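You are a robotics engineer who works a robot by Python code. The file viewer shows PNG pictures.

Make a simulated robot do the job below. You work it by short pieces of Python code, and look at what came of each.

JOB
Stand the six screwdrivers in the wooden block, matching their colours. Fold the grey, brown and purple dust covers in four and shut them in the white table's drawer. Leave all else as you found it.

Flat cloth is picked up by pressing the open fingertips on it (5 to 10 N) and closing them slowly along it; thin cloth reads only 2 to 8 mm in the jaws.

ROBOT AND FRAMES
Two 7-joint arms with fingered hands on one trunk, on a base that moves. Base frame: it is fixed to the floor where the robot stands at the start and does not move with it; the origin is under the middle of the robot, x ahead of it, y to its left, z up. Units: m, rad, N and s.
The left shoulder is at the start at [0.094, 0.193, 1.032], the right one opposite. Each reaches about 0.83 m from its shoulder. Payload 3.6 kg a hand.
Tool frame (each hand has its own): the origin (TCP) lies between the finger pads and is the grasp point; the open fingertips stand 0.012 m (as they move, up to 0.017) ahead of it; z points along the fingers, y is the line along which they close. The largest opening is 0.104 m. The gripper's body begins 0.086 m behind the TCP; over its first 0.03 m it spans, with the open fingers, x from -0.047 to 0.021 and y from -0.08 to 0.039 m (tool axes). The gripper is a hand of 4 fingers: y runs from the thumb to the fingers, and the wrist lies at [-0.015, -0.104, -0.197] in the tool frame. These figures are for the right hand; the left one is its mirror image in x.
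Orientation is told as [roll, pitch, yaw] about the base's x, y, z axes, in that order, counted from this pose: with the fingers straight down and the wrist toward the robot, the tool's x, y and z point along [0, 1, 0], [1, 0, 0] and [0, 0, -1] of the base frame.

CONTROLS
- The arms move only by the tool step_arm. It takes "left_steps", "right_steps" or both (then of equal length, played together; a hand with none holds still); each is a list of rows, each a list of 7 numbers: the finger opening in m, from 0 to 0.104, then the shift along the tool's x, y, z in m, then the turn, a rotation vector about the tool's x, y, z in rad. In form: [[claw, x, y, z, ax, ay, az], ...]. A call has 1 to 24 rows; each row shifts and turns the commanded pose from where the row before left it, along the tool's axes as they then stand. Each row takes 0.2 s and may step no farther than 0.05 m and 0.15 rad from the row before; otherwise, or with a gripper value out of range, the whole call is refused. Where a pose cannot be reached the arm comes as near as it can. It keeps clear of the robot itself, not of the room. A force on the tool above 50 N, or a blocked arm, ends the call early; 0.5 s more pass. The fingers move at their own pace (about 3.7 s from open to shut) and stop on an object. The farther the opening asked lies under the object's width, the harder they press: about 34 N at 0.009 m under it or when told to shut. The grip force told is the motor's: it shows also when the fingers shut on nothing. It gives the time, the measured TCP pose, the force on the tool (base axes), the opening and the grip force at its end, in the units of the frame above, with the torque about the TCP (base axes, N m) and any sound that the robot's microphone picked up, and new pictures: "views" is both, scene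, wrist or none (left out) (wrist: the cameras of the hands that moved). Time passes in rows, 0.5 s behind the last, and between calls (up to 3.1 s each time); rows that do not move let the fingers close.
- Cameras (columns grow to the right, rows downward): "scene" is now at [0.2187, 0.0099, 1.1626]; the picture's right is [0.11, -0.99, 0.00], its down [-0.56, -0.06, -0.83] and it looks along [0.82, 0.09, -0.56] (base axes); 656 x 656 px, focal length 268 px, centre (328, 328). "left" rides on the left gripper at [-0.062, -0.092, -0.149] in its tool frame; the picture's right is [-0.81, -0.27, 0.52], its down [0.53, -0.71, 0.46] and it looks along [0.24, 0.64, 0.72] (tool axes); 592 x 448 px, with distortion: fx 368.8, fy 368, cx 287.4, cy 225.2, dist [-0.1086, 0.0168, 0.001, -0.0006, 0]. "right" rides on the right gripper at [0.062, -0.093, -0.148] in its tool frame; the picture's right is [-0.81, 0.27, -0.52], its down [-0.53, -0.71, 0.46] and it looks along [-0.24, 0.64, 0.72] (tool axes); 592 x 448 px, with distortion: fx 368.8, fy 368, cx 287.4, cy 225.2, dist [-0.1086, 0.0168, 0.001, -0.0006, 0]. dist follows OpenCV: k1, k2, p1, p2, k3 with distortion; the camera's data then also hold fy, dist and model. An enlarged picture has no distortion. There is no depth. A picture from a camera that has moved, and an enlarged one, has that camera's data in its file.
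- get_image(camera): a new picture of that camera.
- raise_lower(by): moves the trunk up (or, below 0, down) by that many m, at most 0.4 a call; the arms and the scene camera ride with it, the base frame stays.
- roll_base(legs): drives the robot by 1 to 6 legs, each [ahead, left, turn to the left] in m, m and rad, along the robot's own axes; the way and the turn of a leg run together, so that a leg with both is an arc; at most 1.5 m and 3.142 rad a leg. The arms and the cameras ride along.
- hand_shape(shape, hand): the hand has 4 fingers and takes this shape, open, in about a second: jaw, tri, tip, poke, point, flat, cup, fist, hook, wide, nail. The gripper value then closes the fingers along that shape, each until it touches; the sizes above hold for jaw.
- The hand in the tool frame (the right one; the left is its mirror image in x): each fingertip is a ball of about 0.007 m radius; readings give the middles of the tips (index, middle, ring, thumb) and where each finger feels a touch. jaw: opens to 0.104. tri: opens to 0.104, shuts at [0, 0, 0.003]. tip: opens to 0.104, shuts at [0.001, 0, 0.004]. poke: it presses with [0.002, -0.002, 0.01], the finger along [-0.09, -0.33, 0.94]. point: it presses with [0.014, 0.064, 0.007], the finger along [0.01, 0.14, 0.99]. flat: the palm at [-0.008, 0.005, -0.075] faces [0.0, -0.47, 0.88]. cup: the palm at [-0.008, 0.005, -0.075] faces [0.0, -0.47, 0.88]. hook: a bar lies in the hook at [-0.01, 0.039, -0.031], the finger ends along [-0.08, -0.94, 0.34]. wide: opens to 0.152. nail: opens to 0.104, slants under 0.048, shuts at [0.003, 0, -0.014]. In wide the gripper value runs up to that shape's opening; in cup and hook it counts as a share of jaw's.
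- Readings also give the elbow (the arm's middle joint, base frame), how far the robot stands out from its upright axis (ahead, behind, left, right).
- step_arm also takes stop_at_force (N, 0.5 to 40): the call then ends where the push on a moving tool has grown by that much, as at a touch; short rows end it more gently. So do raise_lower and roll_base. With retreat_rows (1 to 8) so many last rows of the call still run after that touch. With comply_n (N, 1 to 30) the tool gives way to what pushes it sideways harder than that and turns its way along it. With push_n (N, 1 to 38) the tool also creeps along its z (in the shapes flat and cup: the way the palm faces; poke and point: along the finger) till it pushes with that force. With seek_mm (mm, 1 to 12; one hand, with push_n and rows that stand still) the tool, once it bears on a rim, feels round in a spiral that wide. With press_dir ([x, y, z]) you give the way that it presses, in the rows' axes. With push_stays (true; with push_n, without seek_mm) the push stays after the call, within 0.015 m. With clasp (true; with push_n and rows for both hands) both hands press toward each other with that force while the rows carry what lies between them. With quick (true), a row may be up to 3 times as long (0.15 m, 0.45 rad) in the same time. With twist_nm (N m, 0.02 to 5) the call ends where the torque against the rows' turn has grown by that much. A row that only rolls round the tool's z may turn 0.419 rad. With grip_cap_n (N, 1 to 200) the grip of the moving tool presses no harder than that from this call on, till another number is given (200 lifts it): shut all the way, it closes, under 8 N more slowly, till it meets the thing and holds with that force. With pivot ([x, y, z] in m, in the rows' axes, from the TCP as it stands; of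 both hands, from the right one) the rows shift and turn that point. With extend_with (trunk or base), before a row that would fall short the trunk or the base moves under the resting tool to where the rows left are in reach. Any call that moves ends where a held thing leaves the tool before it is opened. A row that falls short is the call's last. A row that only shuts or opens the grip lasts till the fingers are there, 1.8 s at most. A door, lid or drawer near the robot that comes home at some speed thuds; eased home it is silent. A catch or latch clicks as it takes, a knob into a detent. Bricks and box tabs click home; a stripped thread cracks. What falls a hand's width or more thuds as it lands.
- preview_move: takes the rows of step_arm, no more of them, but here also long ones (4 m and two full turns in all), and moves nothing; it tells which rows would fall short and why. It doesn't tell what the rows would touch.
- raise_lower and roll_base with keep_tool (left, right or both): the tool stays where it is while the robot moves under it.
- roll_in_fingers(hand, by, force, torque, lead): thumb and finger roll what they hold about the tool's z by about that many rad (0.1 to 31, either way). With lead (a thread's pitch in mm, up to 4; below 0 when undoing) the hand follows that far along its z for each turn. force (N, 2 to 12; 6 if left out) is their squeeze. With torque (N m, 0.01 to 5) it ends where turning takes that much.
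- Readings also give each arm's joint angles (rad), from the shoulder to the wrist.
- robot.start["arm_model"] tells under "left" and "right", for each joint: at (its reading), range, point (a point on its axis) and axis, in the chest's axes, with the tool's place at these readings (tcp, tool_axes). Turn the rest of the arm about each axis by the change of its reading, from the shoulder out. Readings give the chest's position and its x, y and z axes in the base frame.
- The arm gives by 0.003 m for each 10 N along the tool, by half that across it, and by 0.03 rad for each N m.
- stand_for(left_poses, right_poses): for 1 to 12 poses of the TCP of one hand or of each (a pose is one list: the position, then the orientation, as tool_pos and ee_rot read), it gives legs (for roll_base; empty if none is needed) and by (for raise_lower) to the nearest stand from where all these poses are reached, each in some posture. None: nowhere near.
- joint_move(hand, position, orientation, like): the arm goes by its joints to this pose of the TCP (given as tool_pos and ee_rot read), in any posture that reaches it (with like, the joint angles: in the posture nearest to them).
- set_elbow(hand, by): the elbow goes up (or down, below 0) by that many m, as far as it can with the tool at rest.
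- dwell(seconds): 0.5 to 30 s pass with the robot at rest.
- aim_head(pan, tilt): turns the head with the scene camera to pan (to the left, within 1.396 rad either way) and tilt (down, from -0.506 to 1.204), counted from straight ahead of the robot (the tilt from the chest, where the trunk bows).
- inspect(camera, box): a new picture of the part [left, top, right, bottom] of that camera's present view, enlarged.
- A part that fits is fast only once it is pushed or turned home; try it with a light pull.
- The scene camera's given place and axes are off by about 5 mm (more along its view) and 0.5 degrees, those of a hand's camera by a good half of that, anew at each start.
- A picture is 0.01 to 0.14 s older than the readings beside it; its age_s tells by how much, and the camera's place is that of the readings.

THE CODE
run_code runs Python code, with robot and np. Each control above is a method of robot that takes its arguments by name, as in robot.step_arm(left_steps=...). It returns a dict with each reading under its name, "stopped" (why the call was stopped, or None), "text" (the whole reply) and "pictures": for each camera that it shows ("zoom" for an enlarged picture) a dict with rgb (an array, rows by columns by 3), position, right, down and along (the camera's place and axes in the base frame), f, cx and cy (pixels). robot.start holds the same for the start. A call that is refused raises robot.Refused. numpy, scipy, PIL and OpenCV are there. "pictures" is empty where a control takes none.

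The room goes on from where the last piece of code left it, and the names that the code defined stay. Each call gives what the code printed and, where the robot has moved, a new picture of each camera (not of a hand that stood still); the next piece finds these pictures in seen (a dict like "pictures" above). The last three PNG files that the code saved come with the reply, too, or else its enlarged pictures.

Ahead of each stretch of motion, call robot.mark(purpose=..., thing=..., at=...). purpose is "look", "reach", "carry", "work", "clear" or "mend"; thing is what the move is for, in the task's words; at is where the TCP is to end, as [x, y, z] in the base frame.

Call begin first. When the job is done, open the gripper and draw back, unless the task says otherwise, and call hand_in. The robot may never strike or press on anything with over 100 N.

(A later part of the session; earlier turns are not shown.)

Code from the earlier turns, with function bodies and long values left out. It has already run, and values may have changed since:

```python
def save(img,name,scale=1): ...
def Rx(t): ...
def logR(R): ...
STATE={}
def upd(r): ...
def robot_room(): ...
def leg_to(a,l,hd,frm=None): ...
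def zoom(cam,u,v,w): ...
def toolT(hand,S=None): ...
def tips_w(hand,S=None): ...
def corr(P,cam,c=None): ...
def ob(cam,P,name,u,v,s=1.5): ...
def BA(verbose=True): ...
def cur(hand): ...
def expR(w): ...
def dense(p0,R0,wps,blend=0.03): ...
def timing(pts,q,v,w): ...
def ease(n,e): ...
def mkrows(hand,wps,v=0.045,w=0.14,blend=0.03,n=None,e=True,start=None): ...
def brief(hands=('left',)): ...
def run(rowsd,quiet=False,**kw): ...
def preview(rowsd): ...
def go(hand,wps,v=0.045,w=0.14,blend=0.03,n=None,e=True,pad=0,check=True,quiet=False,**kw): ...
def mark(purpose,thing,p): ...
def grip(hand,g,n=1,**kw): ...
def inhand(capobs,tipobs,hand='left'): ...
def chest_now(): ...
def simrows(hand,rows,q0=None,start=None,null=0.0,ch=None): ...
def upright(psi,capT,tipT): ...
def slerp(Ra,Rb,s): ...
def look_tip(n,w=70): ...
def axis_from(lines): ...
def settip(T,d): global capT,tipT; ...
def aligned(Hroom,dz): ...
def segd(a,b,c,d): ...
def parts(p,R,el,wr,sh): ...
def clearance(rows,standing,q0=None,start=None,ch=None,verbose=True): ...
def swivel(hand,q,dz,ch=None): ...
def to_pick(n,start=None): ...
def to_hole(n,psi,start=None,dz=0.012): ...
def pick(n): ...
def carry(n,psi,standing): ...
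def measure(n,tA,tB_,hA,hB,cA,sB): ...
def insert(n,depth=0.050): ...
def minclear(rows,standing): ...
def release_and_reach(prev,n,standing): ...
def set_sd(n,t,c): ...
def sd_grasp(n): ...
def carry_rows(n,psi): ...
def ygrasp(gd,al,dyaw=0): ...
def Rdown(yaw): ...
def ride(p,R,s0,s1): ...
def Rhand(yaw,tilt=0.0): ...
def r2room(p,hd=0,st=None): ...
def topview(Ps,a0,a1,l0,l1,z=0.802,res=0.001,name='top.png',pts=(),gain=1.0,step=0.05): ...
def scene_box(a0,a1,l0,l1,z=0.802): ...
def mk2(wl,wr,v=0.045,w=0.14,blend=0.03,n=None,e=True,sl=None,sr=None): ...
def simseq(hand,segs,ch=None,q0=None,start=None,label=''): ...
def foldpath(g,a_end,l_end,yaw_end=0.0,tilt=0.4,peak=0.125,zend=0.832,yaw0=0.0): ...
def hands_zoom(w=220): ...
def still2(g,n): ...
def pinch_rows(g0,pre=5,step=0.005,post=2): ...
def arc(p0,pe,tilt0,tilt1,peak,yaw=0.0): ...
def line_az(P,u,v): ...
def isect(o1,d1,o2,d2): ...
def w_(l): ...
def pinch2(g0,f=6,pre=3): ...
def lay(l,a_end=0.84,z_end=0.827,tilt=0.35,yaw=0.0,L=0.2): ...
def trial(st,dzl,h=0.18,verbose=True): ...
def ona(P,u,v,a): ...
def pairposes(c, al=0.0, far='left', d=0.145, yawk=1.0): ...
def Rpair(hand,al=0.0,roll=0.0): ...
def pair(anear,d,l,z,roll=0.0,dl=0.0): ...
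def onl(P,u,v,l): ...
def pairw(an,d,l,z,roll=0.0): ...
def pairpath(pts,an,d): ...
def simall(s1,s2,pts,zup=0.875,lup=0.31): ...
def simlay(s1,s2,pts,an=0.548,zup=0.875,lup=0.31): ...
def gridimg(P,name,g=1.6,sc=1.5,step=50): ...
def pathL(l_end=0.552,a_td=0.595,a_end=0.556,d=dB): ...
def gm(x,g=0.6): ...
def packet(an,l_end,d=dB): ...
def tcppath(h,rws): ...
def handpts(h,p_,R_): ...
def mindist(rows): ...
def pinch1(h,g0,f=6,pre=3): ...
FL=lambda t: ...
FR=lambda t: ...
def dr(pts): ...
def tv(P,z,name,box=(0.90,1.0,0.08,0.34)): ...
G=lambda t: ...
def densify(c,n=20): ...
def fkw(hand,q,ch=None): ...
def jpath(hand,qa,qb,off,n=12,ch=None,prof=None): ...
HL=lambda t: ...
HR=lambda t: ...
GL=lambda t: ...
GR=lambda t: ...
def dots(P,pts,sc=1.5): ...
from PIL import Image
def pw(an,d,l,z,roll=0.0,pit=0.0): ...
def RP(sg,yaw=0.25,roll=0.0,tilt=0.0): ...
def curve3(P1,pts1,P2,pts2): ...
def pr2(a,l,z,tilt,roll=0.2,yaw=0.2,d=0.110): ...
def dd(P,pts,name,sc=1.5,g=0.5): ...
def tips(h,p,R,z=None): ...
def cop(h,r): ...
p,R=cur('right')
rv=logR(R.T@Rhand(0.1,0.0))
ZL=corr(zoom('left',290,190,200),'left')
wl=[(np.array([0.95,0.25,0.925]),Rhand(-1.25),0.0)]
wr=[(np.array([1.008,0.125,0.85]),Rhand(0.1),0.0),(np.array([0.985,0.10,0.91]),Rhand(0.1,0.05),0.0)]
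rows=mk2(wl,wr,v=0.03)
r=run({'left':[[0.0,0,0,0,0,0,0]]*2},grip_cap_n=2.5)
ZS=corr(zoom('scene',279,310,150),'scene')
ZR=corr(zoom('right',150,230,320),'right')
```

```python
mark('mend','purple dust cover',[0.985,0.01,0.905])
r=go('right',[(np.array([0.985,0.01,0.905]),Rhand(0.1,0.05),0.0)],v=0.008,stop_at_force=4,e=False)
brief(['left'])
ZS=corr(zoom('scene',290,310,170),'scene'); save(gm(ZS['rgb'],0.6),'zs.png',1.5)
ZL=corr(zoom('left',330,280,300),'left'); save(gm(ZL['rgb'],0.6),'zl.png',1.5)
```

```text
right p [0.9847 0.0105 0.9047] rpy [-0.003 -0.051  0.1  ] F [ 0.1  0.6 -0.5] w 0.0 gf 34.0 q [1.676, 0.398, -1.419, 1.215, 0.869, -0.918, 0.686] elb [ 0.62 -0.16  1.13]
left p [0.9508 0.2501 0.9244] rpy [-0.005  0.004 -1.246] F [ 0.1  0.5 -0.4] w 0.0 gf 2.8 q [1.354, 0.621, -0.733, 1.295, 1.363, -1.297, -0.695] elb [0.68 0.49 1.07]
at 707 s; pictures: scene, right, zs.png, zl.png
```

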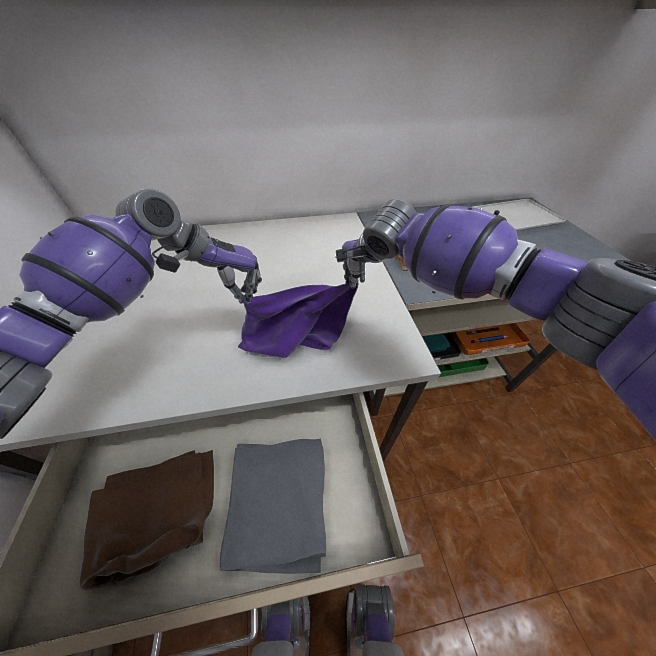

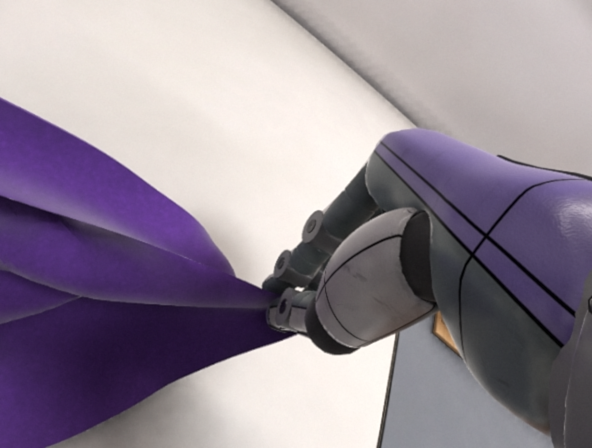

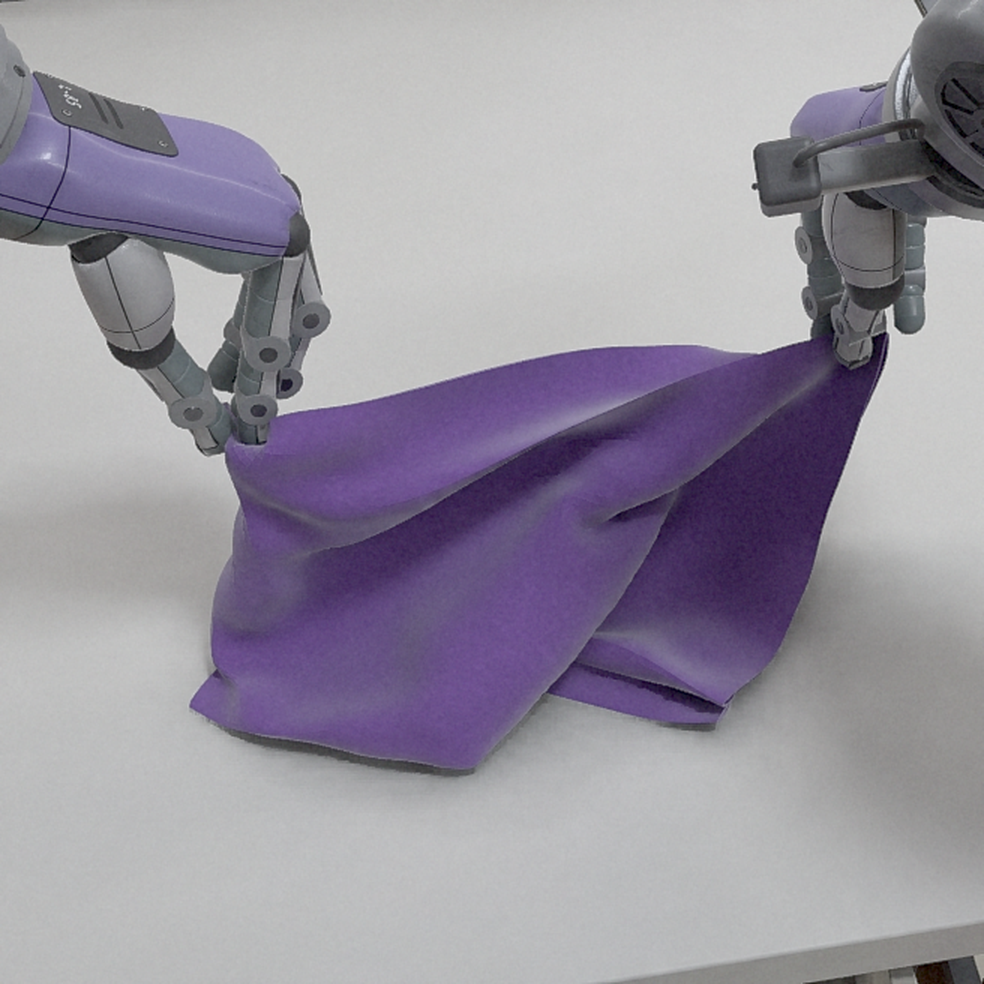

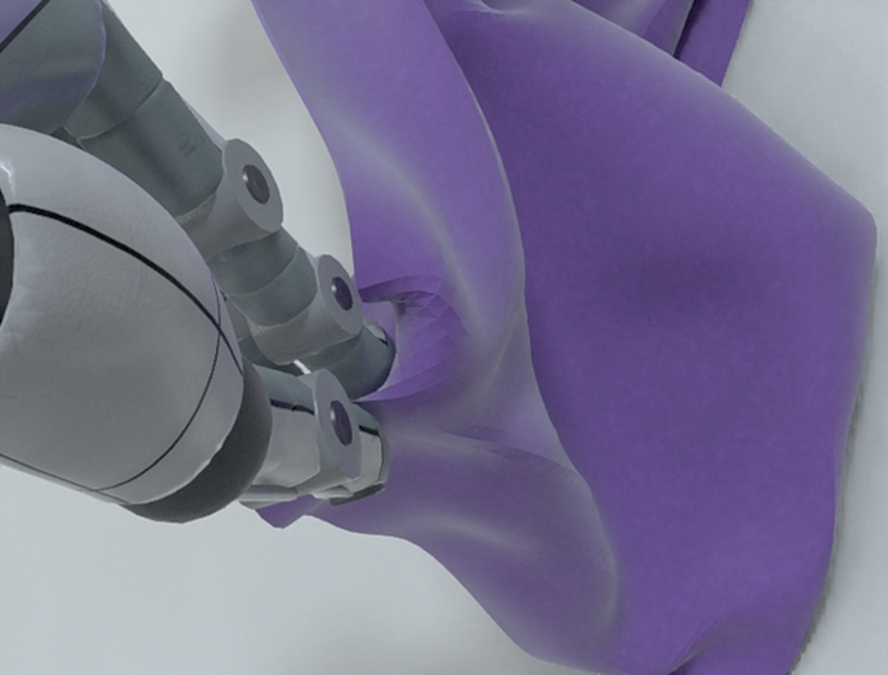

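```python
r=run({'left':[[0.0,0,0,0,0,0,0]]*2},grip_cap_n=12); print(STATE['left_fingertips'])
ZS=corr(zoom('scene',248,300,55),'scene'); save(gm(ZS['rgb'],0.6),'zs.png',1.4)
ZL=corr(zoom('left',295,310,130),'left'); save(gm(ZL['rgb'],0.6),'zl.png',1.5)
```

```text
left p [0.9509 0.2501 0.9246] rpy [-0.005  0.004 -1.246] F [ 0.3  0.6 -0.4] w 0.0 gf 11.7 q [1.354, 0.621, -0.733, 1.295, 1.363, -1.297, -0.695] elb [0.68 0.49 1.07]
[[-0.005, 0.0016, 0.0046], [0.0112, 0.0029, 0.0039], [0.027, -0.0003, 0.0001], [0.0023, -0.0106, 0.0036]]
at 709 s; pictures: scene, zs.png, zl.png
```

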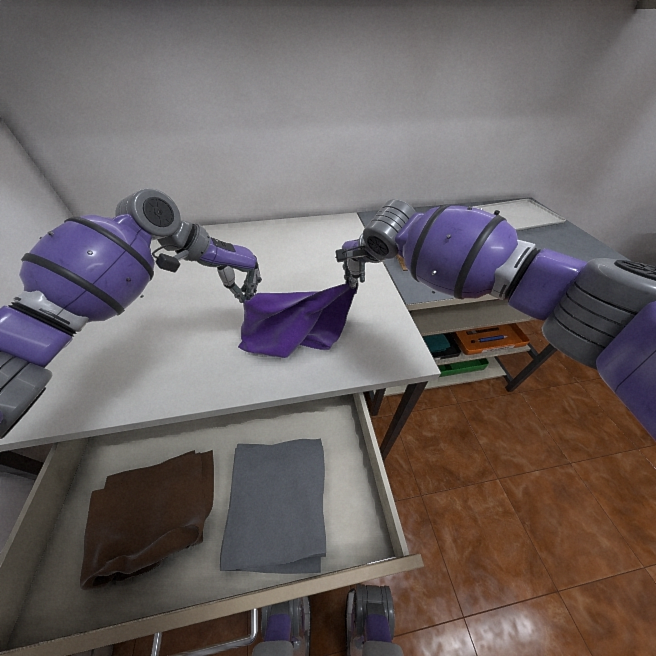

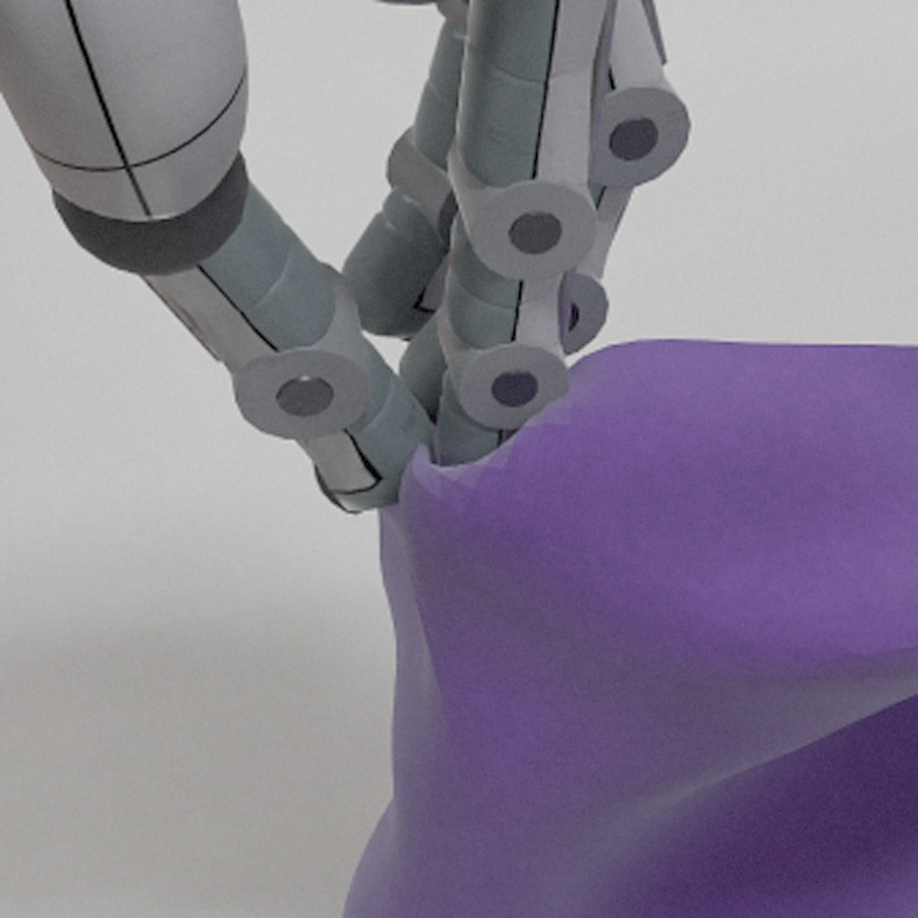

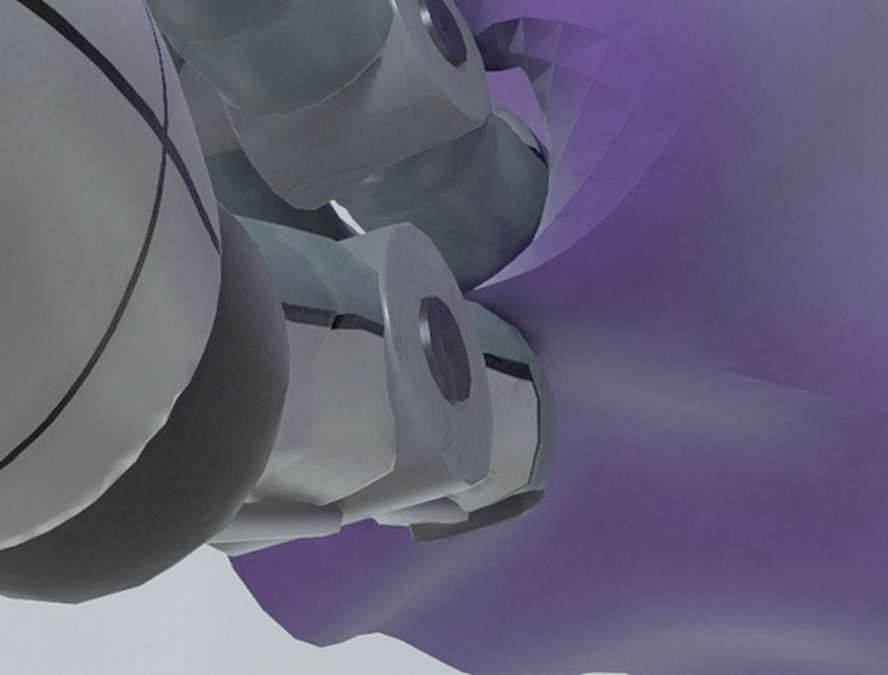

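```python
wl=[(np.array([0.98,0.26,1.01]),Rhand(-0.8,0.08),0.0),(np.array([1.045,0.275,1.165]),Rhand(-0.3,0.3),0.0)]
wr=[(np.array([1.0,0.015,1.0]),Rhand(0.1,0.12),0.0),(np.array([1.045,0.02,1.165]),Rhand(0.1,0.3),0.0)]
simseq('left',[wl]); simseq('right',[wr])
rows=mk2(wl,wr,v=0.03,w=0.1); print(len(rows['left']),mindist(rows)); assert preview(rows)
mark('mend','purple dust cover',wl[-1][0])
r=run(rows)
ZS=corr(zoom('scene',290,240,220),'scene'); save(gm(ZS['rgb'],0.6),'zs.png',1.5)
```

```text
left [1.04 0.28 1.16] [ 1.68  0.62 -0.67  1.47  0.79 -1.35  0.38] m 0.65 e 0.000 elb [0.71 0.48 1.16] l[0.48 0.50] zmin 1.08 wr [0.9  0.34 1.32]
 right [1.04 0.02 1.16] [ 2.04  0.32 -1.26  1.11  1.   -1.05  0.56] m 0.73 e 0.000 elb [ 0.65 -0.14  1.24] l[-0.17 -0.14] zmin 1.14 wr [ 0.89 -0.01  1.32]
12 [0.192, 0.2, 0.208, 0.214, 0.218, 0.222, 0.216, 0.209, 0.202, 0.195, 0.189, 0.186]
left p [1.0439 0.2757 1.1652] rpy [-0.002 -0.302 -0.302] F [-0.1  0.7 -0.8] w 0.0 gf 12.3 q [1.676, 0.625, -0.658, 1.48, 0.785, -1.358, 0.374] elb [0.71 0.48 1.15]
right p [1.0454 0.0194 1.1658] rpy [-0.002 -0.3    0.103] F [ 0.6  0.2 -0.5] w 0.0 gf 34.0 q [2.044, 0.323, -1.265, 1.108, 1.005, -1.047, 0.552] elb [ 0.65 -0.14  1.24]
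at 712 s; pictures: scene, right, left, zs.png
```

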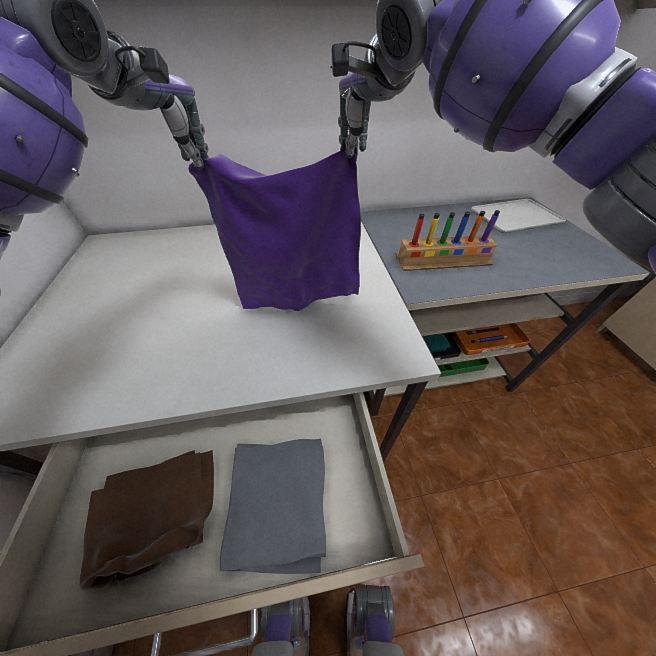

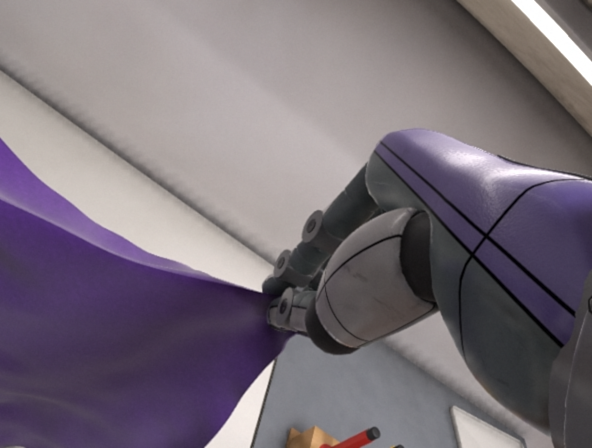

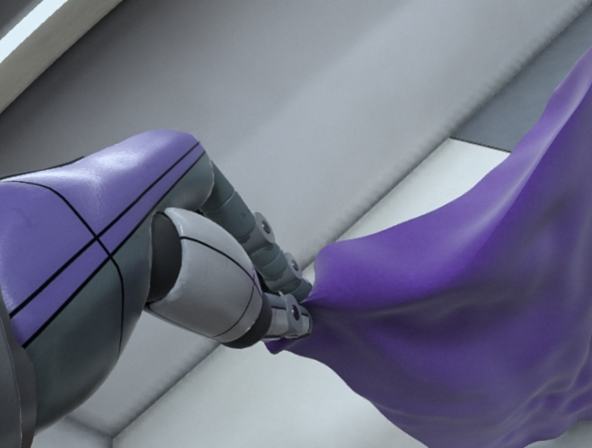

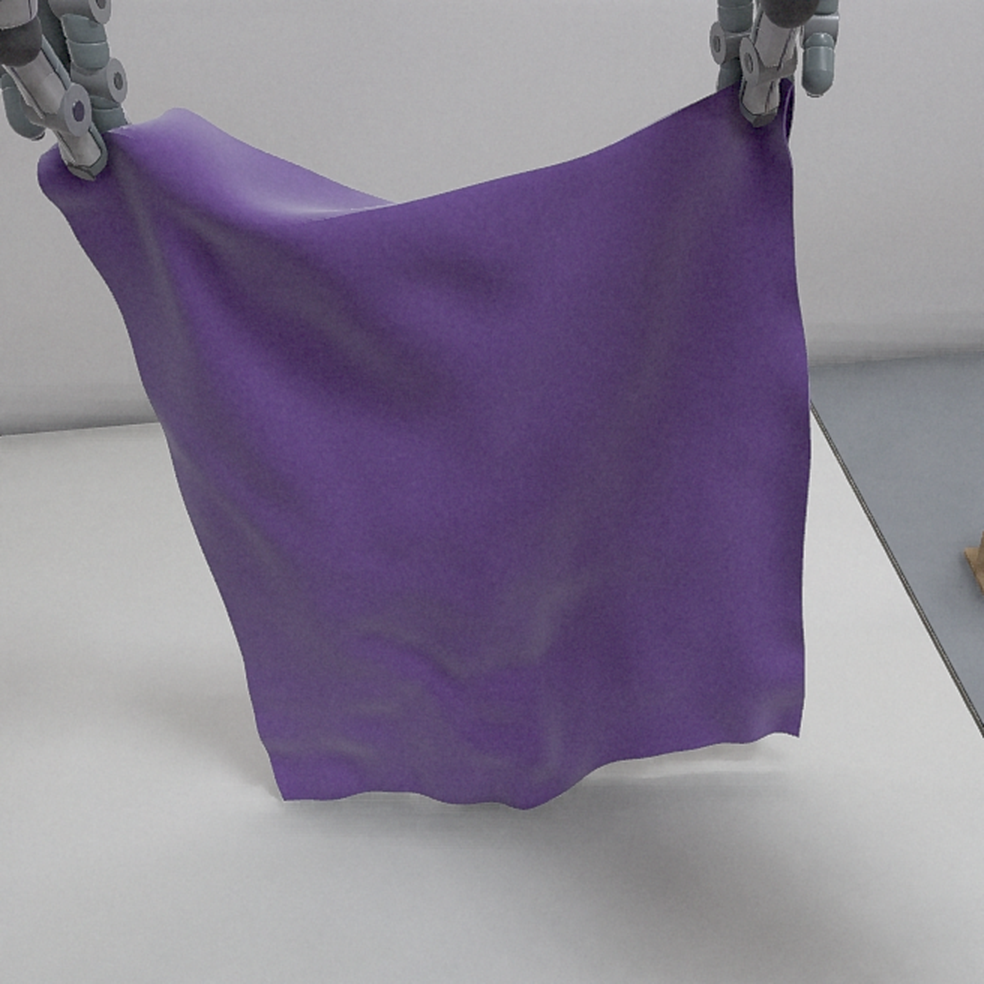

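```python
def pr_(a,z,tilt,ll=0.287,lr=0.008,dz=0.012,da=0.0,yl=-0.2,yr=0.1):
    return (np.array([a+da,ll,z+dz]),Rhand(yl,tilt),0.0),(np.array([a,lr,z]),Rhand(yr,tilt),0.0)
W=[pr_(1.04,1.168,0.3),pr_(0.975,1.115,0.25),pr_(0.835,0.975,0.15)]
wl=[w[0] for w in W]; wr=[w[1] for w in W]
simseq('left',[wl]); simseq('right',[wr])
rows=mk2(wl,wr,v=0.025,w=0.1,blend=0.015); print(len(rows['left'])); assert preview(rows)
mark('work','purple dust cover',wl[-1][0])
r=run(rows)
ZS=corr(zoom('scene',285,300,230),'scene'); save(gm(ZS['rgb'],0.6),'zs.png',1.5)
```

```text
left [0.84 0.29 0.99] [ 1.06  0.97 -0.68  2.35  0.57 -1.5   0.97] m 0.16 e 0.000 elb [0.6  0.58 1.07] l[0.48 0.58] zmin 1.07 wr [0.71 0.33 1.17]
 right [0.84 0.01 0.98] [ 1.68  0.82 -1.41  2.1   0.66 -1.2   1.1 ] m 0.41 e 0.000 elb [ 0.55 -0.26  1.15] l[-0.26 -0.17] zmin 1.15 wr [ 0.7  -0.02  1.15]
14
left p [0.8365 0.2863 0.9866] rpy [ 0.    -0.15  -0.199] F [ 0.1 -0.5 -0.5] w 0.0 gf 12.0 q [1.052, 0.958, -0.675, 2.344, 0.569, -1.503, 0.963] elb [0.6  0.58 1.07]
right p [0.8348 0.0091 0.9748] rpy [ 0.005 -0.15   0.098] F [ 0.4  1.4 -0.2] w 0.0 gf 33.9 q [1.665, 0.813, -1.395, 2.1, 0.661, -1.206, 1.1] elb [ 0.54 -0.26  1.14]
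at 717 s; pictures: scene, right, left, zs.png
```

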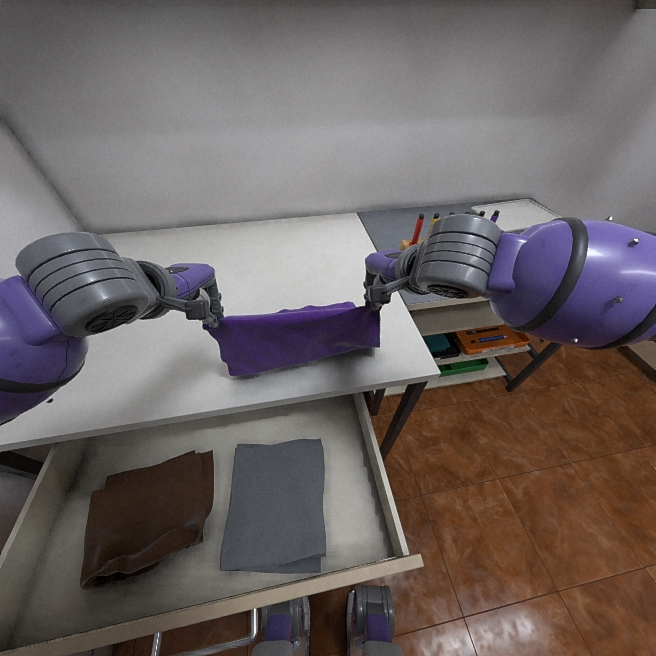

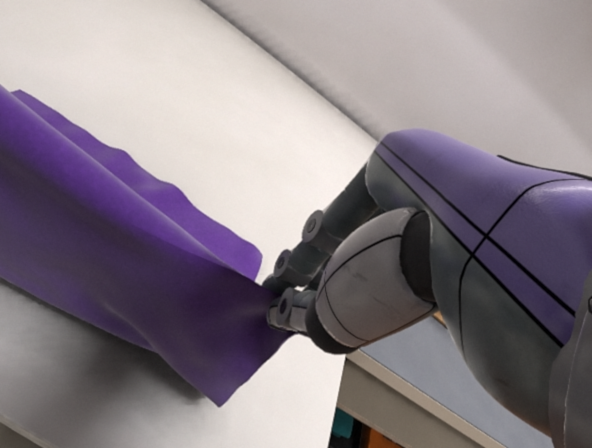

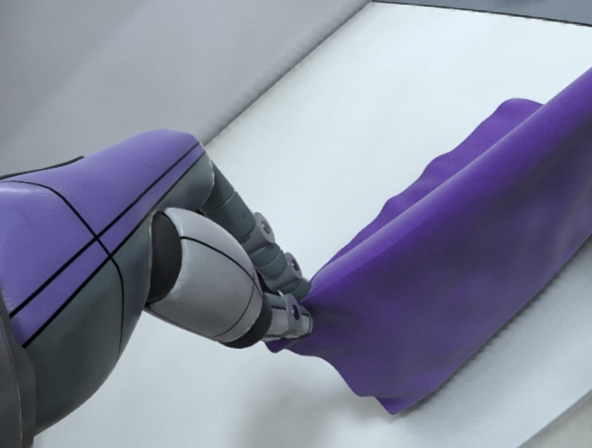

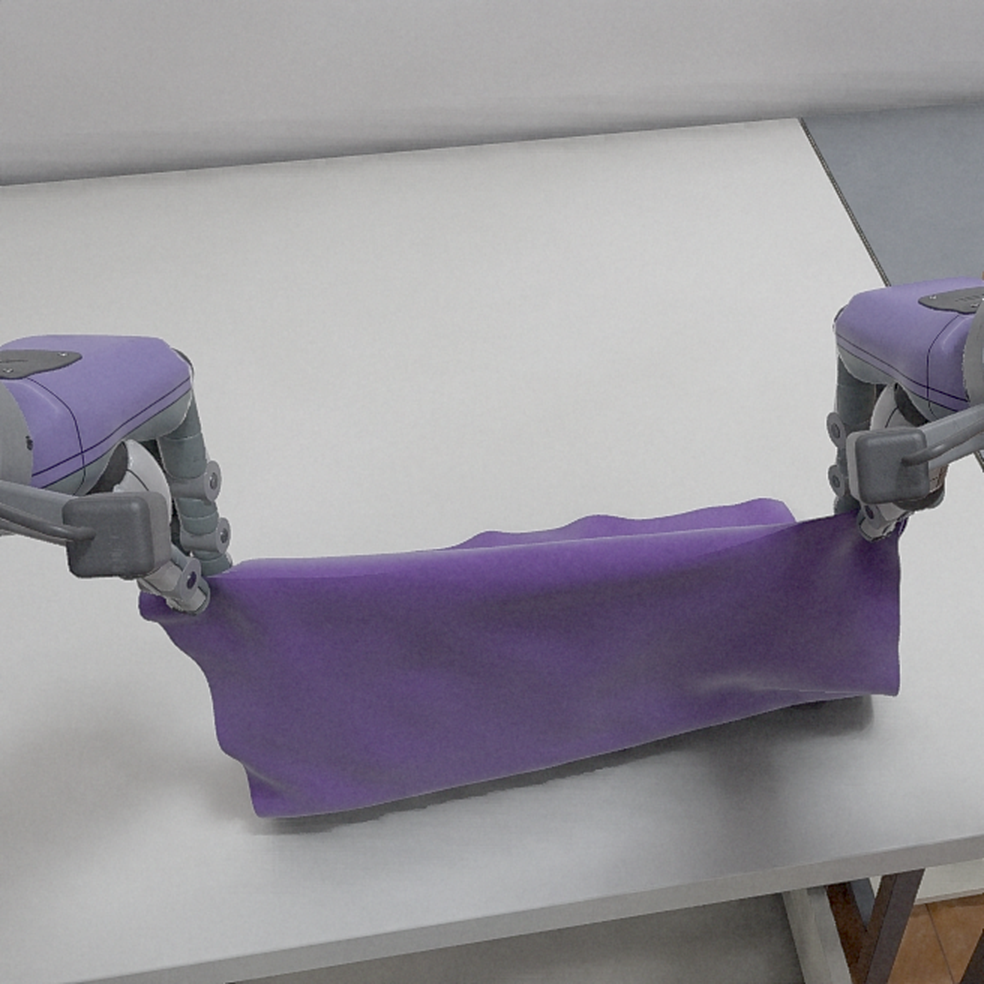

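```python
ZR=corr(zoom('right',140,200,300),'right'); ZL=corr(zoom('left',430,200,280),'left')
topview([ZR],0.85,1.1,-0.08,0.36,z=0.805,res=0.0005,name='t1.png',gain=1.5,step=0.02)
topview([ZL],0.85,1.1,-0.08,0.36,z=0.805,res=0.0005,name='t2.png',gain=1.5,step=0.02)
a=np.vstack([np.array(Image.open('t1.png')),np.array(Image.open('t2.png'))]); save(a,'t3.png',1.0)
Z1=zoom('right',235,260,110); Z2=zoom('left',505,125,110); Z3=zoom('right',40,110,90)
save(np.hstack([gm(Z1['rgb'],0.6),gm(Z2['rgb'],0.6),gm(Z3['rgb'],0.6)]),'z.png',0.8)
import os; os.remove('t1.png'); os.remove('t2.png')
```

```text
at 717 s; pictures: t3.png, z.png
```

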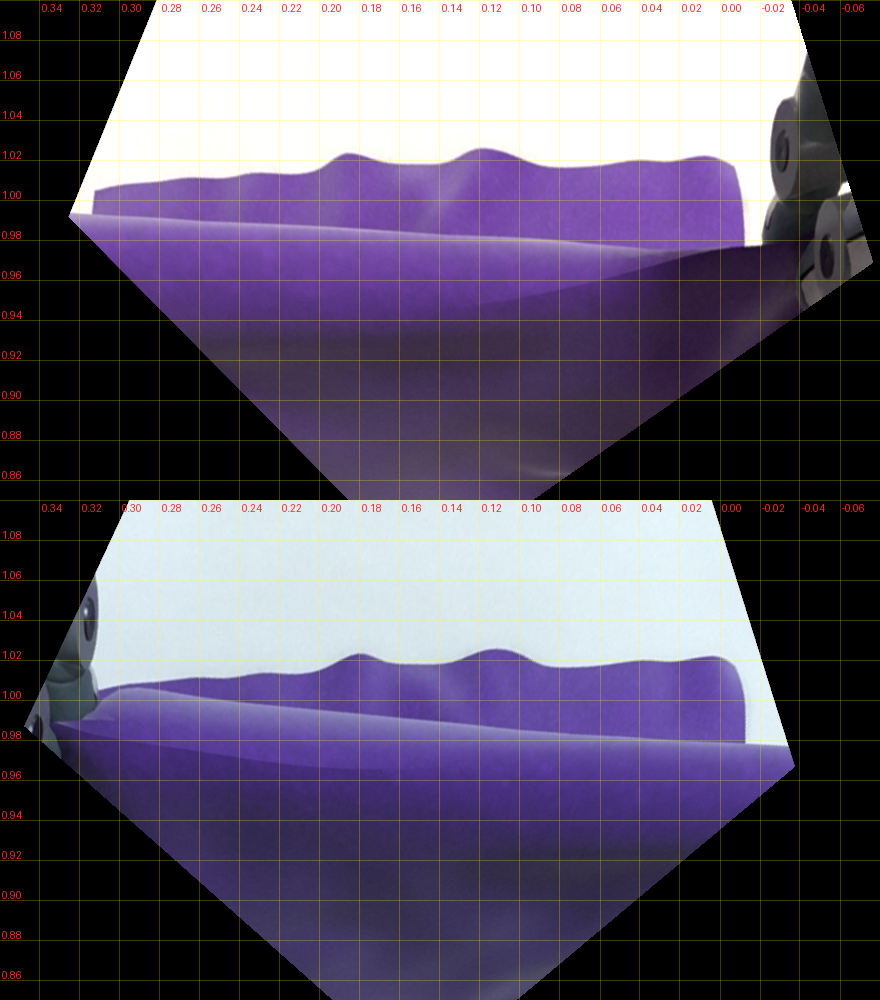

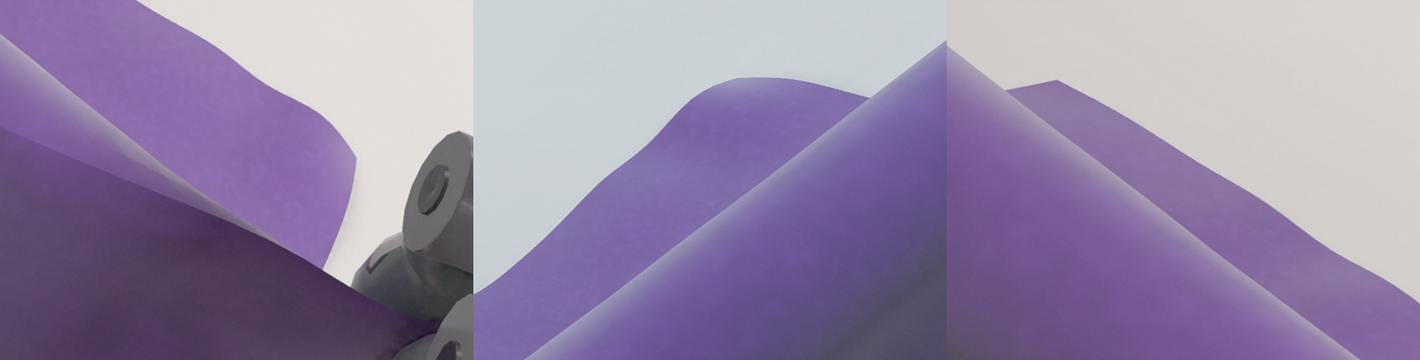

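```python
W=[pr_(0.895,0.945,0.3,0.288,0.011,dz=0.008,da=0.003),pr_(0.95,0.89,0.45,0.289,0.012,dz=0.004,da=0.006),pr_(0.973,0.85,0.55,0.289,0.012,dz=0.0,da=0.007)]
wl=[w[0] for w in W]; wr=[w[1] for w in W]
simseq('left',[wl]); simseq('right',[wr])
rows=mk2(wl,wr,v=0.025,w=0.1,blend=0.02); print(len(rows['left'])); assert preview(rows)
mark('work','purple dust cover',wl[-1][0])
r=run(rows)
ZS=corr(zoom('scene',295,325,180),'scene'); save(gm(ZS['rgb'],0.6),'zs.png',1.7)
```

```text
left [0.98 0.29 0.85] [ 0.8   0.71 -0.7   1.68 -0.18 -0.65  1.08] m 0.23 e 0.000 elb [0.57 0.53 0.99] l[0.53 0.58] zmin 0.99 wr [0.79 0.34 0.96]
 right [0.97 0.01 0.85] [ 1.3   0.52 -1.33  1.43 -0.21 -0.61  1.39] m 0.48 e 0.000 elb [ 0.56 -0.19  1.04] l[-0.26 -0.19] zmin 1.04 wr [ 0.78 -0.02  0.96]
10
left p [0.9798 0.2898 0.8504] rpy [ 0.002 -0.553 -0.2  ] F [-0.  -1.  -0.6] w 0.0 gf 11.5 q [0.803, 0.71, -0.7, 1.681, -0.188, -0.654, 1.086] elb [0.57 0.53 0.99]
right p [0.9729 0.0113 0.8506] rpy [ 0.    -0.552  0.096] F [ 0.6  1.2 -0.6] w 0.0 gf 33.8 q [1.3, 0.524, -1.333, 1.431, -0.209, -0.618, 1.395] elb [ 0.56 -0.19  1.04]
at 719 s; pictures: scene, right, left, zs.png
```

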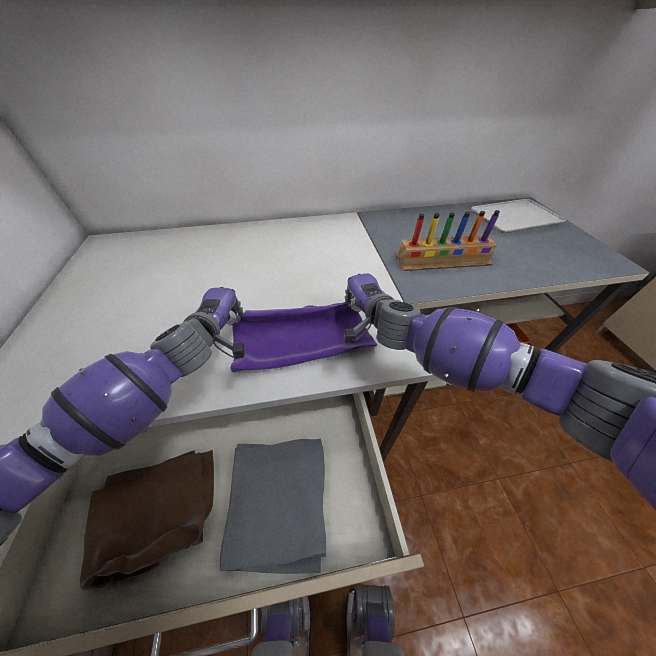

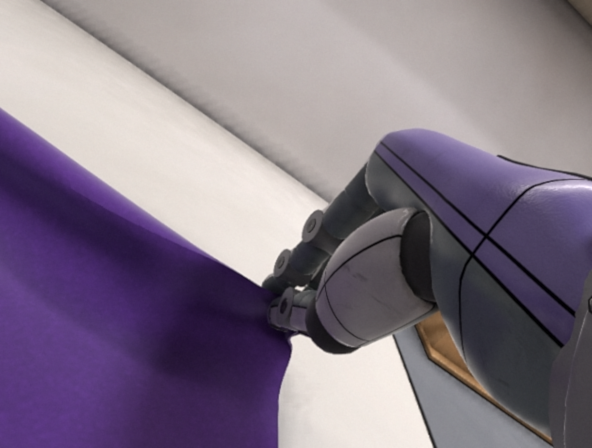

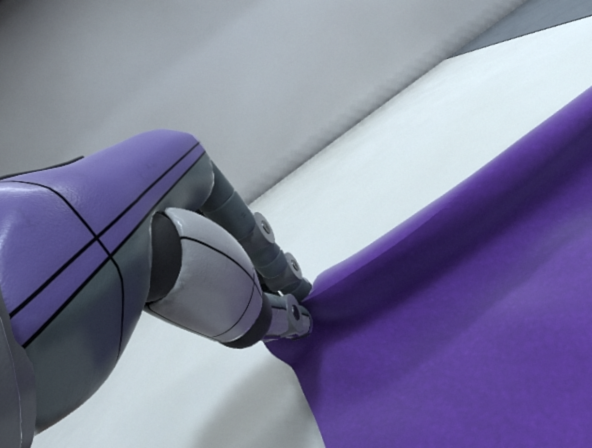

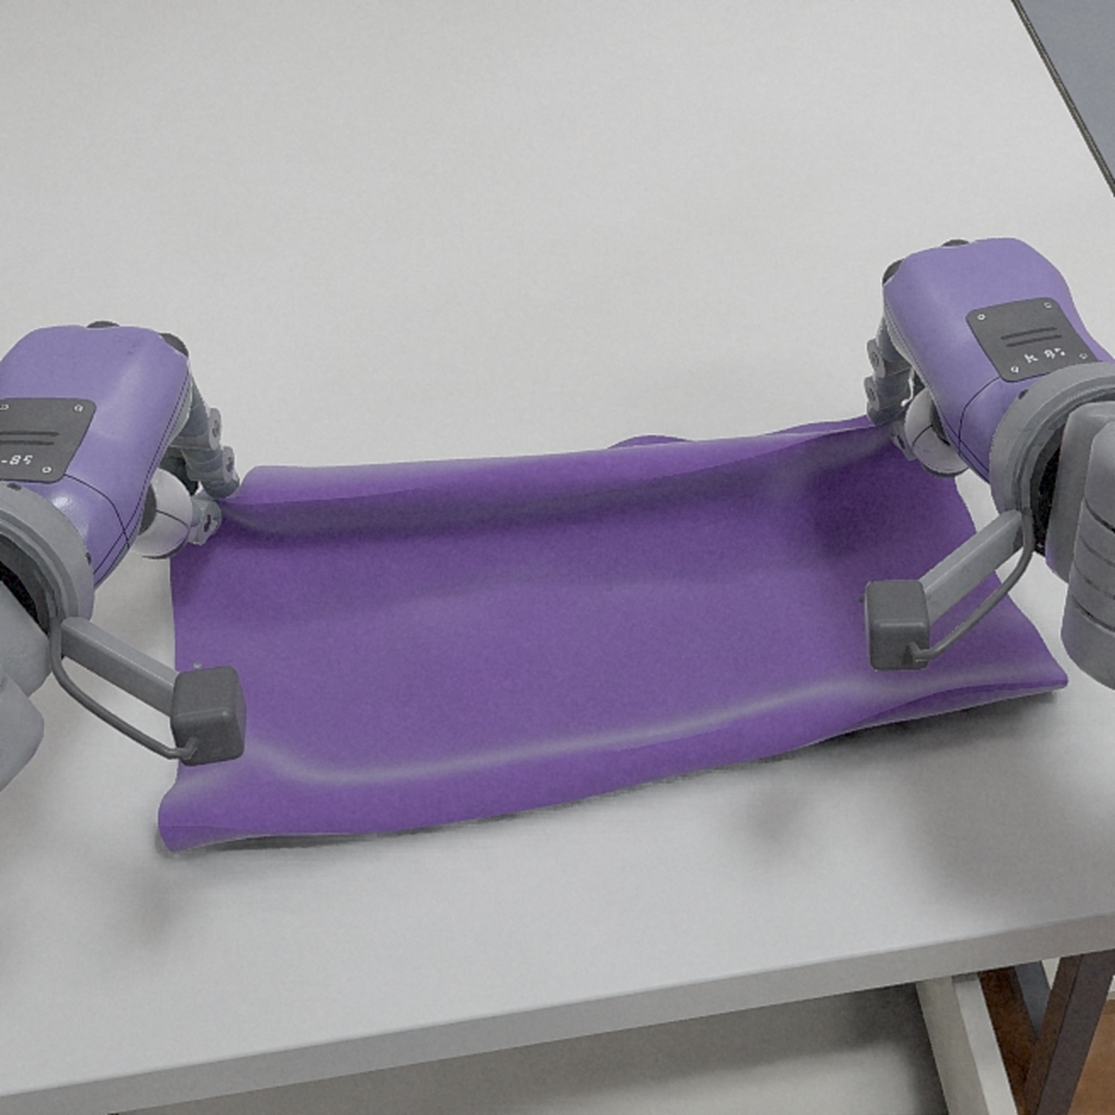

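```python
W=[pr_(0.988,0.846,0.55,0.288,0.012,dz=0.0,da=0.006),pr_(0.977,0.825,0.45,0.287,0.013,dz=0.0,da=0.007)]
wl=[w[0] for w in W]; wr=[w[1] for w in W]
rows=mk2(wl,wr,v=0.012,w=0.1,blend=0.006); print(len(rows['left']))
mark('work','purple dust cover',wl[-1][0])
r=run(rows)
ZS=corr(zoom('scene',295,325,180),'scene'); save(gm(ZS['rgb'],0.6),'zs.png',1.7)
```

```text
5
left p [0.983  0.287  0.8248] rpy [-0.002 -0.445 -0.199] F [ 0.   0.2 -0.2] w 0.0 gf 11.9 q [0.878, 0.693, -0.768, 1.595, -0.045, -0.679, 1.011] elb [0.59 0.52 1.  ]
right p [0.9773 0.0129 0.8244] rpy [-0.007 -0.45   0.103] F [ 0.8  0.2 -0.2] w 0.0 gf 34.5 q [1.351, 0.475, -1.398, 1.323, -0.049, -0.592, 1.311] elb [ 0.57 -0.18  1.04]
at 721 s; pictures: scene, right, left, zs.png
```

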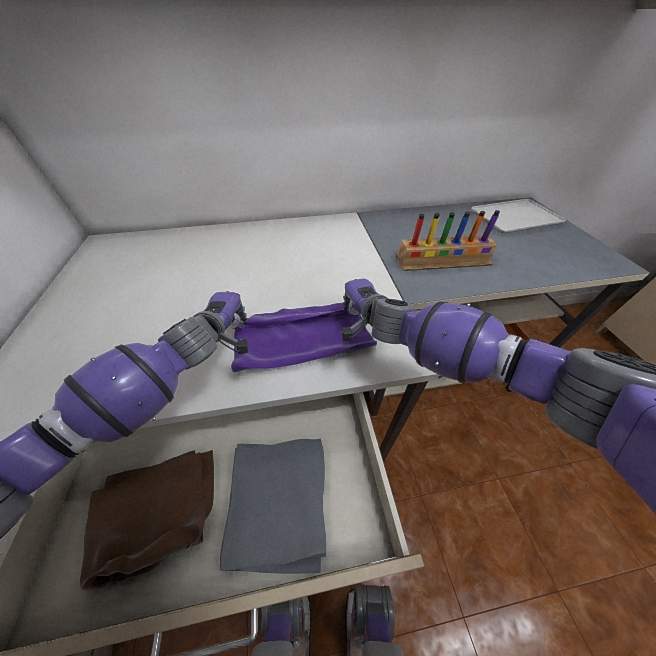

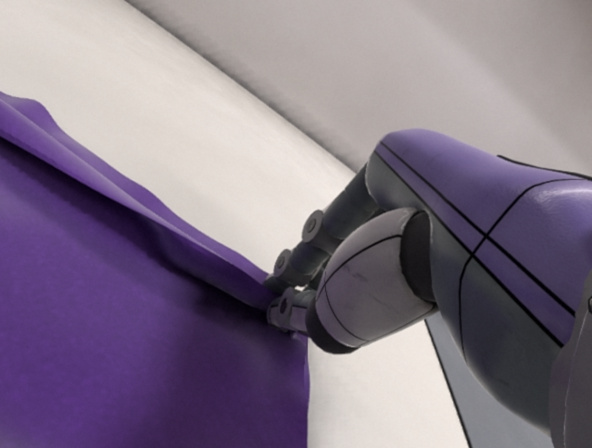

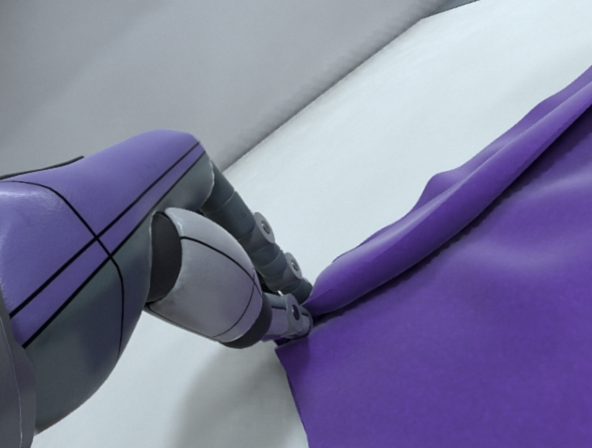

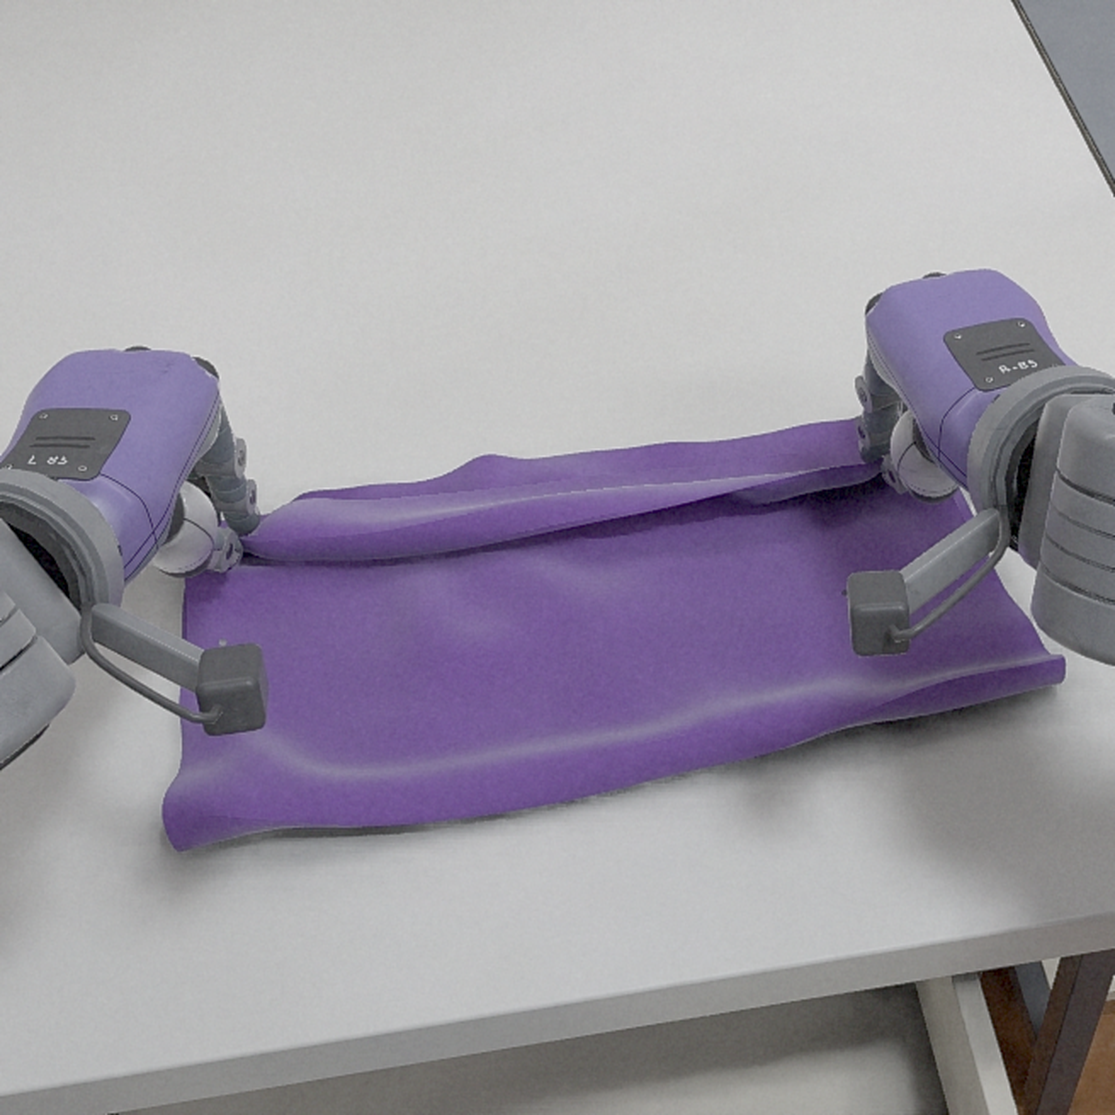

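```python
def g_(w,g): return (w[0],w[1],g)
W=[pr_(0.981,0.822,0.08,0.287,0.012,dz=0.0,da=0.005,yl=-0.12,yr=0.05)]
rows=mk2([w[0] for w in W],[w[1] for w in W],v=0.012,w=0.1)
for h in rows:
    for k,g in enumerate((0.012,0.018,0.024,0.030,0.036,0.04,0.04)):
        rows[h].append([g,0,0.002 if k<6 else 0,0,0,0,0])
mark('clear','purple dust cover',W[-1][0][0]+[0.012,0,0])
r=run(rows)
ZS=corr(zoom('scene',295,325,180),'scene'); save(gm(ZS['rgb'],0.6),'zs.png',1.7)
```

```text
left p [0.9984 0.2851 0.8231] rpy [ 0.004 -0.084 -0.12 ] F [ 0.2  0.8 -0.3] w 0.0374 gf 0.0 q [1.175, 0.623, -0.897, 1.393, 0.452, -0.983, 0.752] elb [0.65 0.49 1.03]
right p [0.9931 0.0126 0.8227] rpy [ 0.002 -0.077  0.056] F [ 0.2  0.1 -0.8] w 0.0398 gf 0.0 q [1.627, 0.305, -1.604, 1.012, 0.808, -0.686, 0.833] elb [ 0.63 -0.13  1.1 ]
at 724 s; pictures: scene, right, left, zs.png
```

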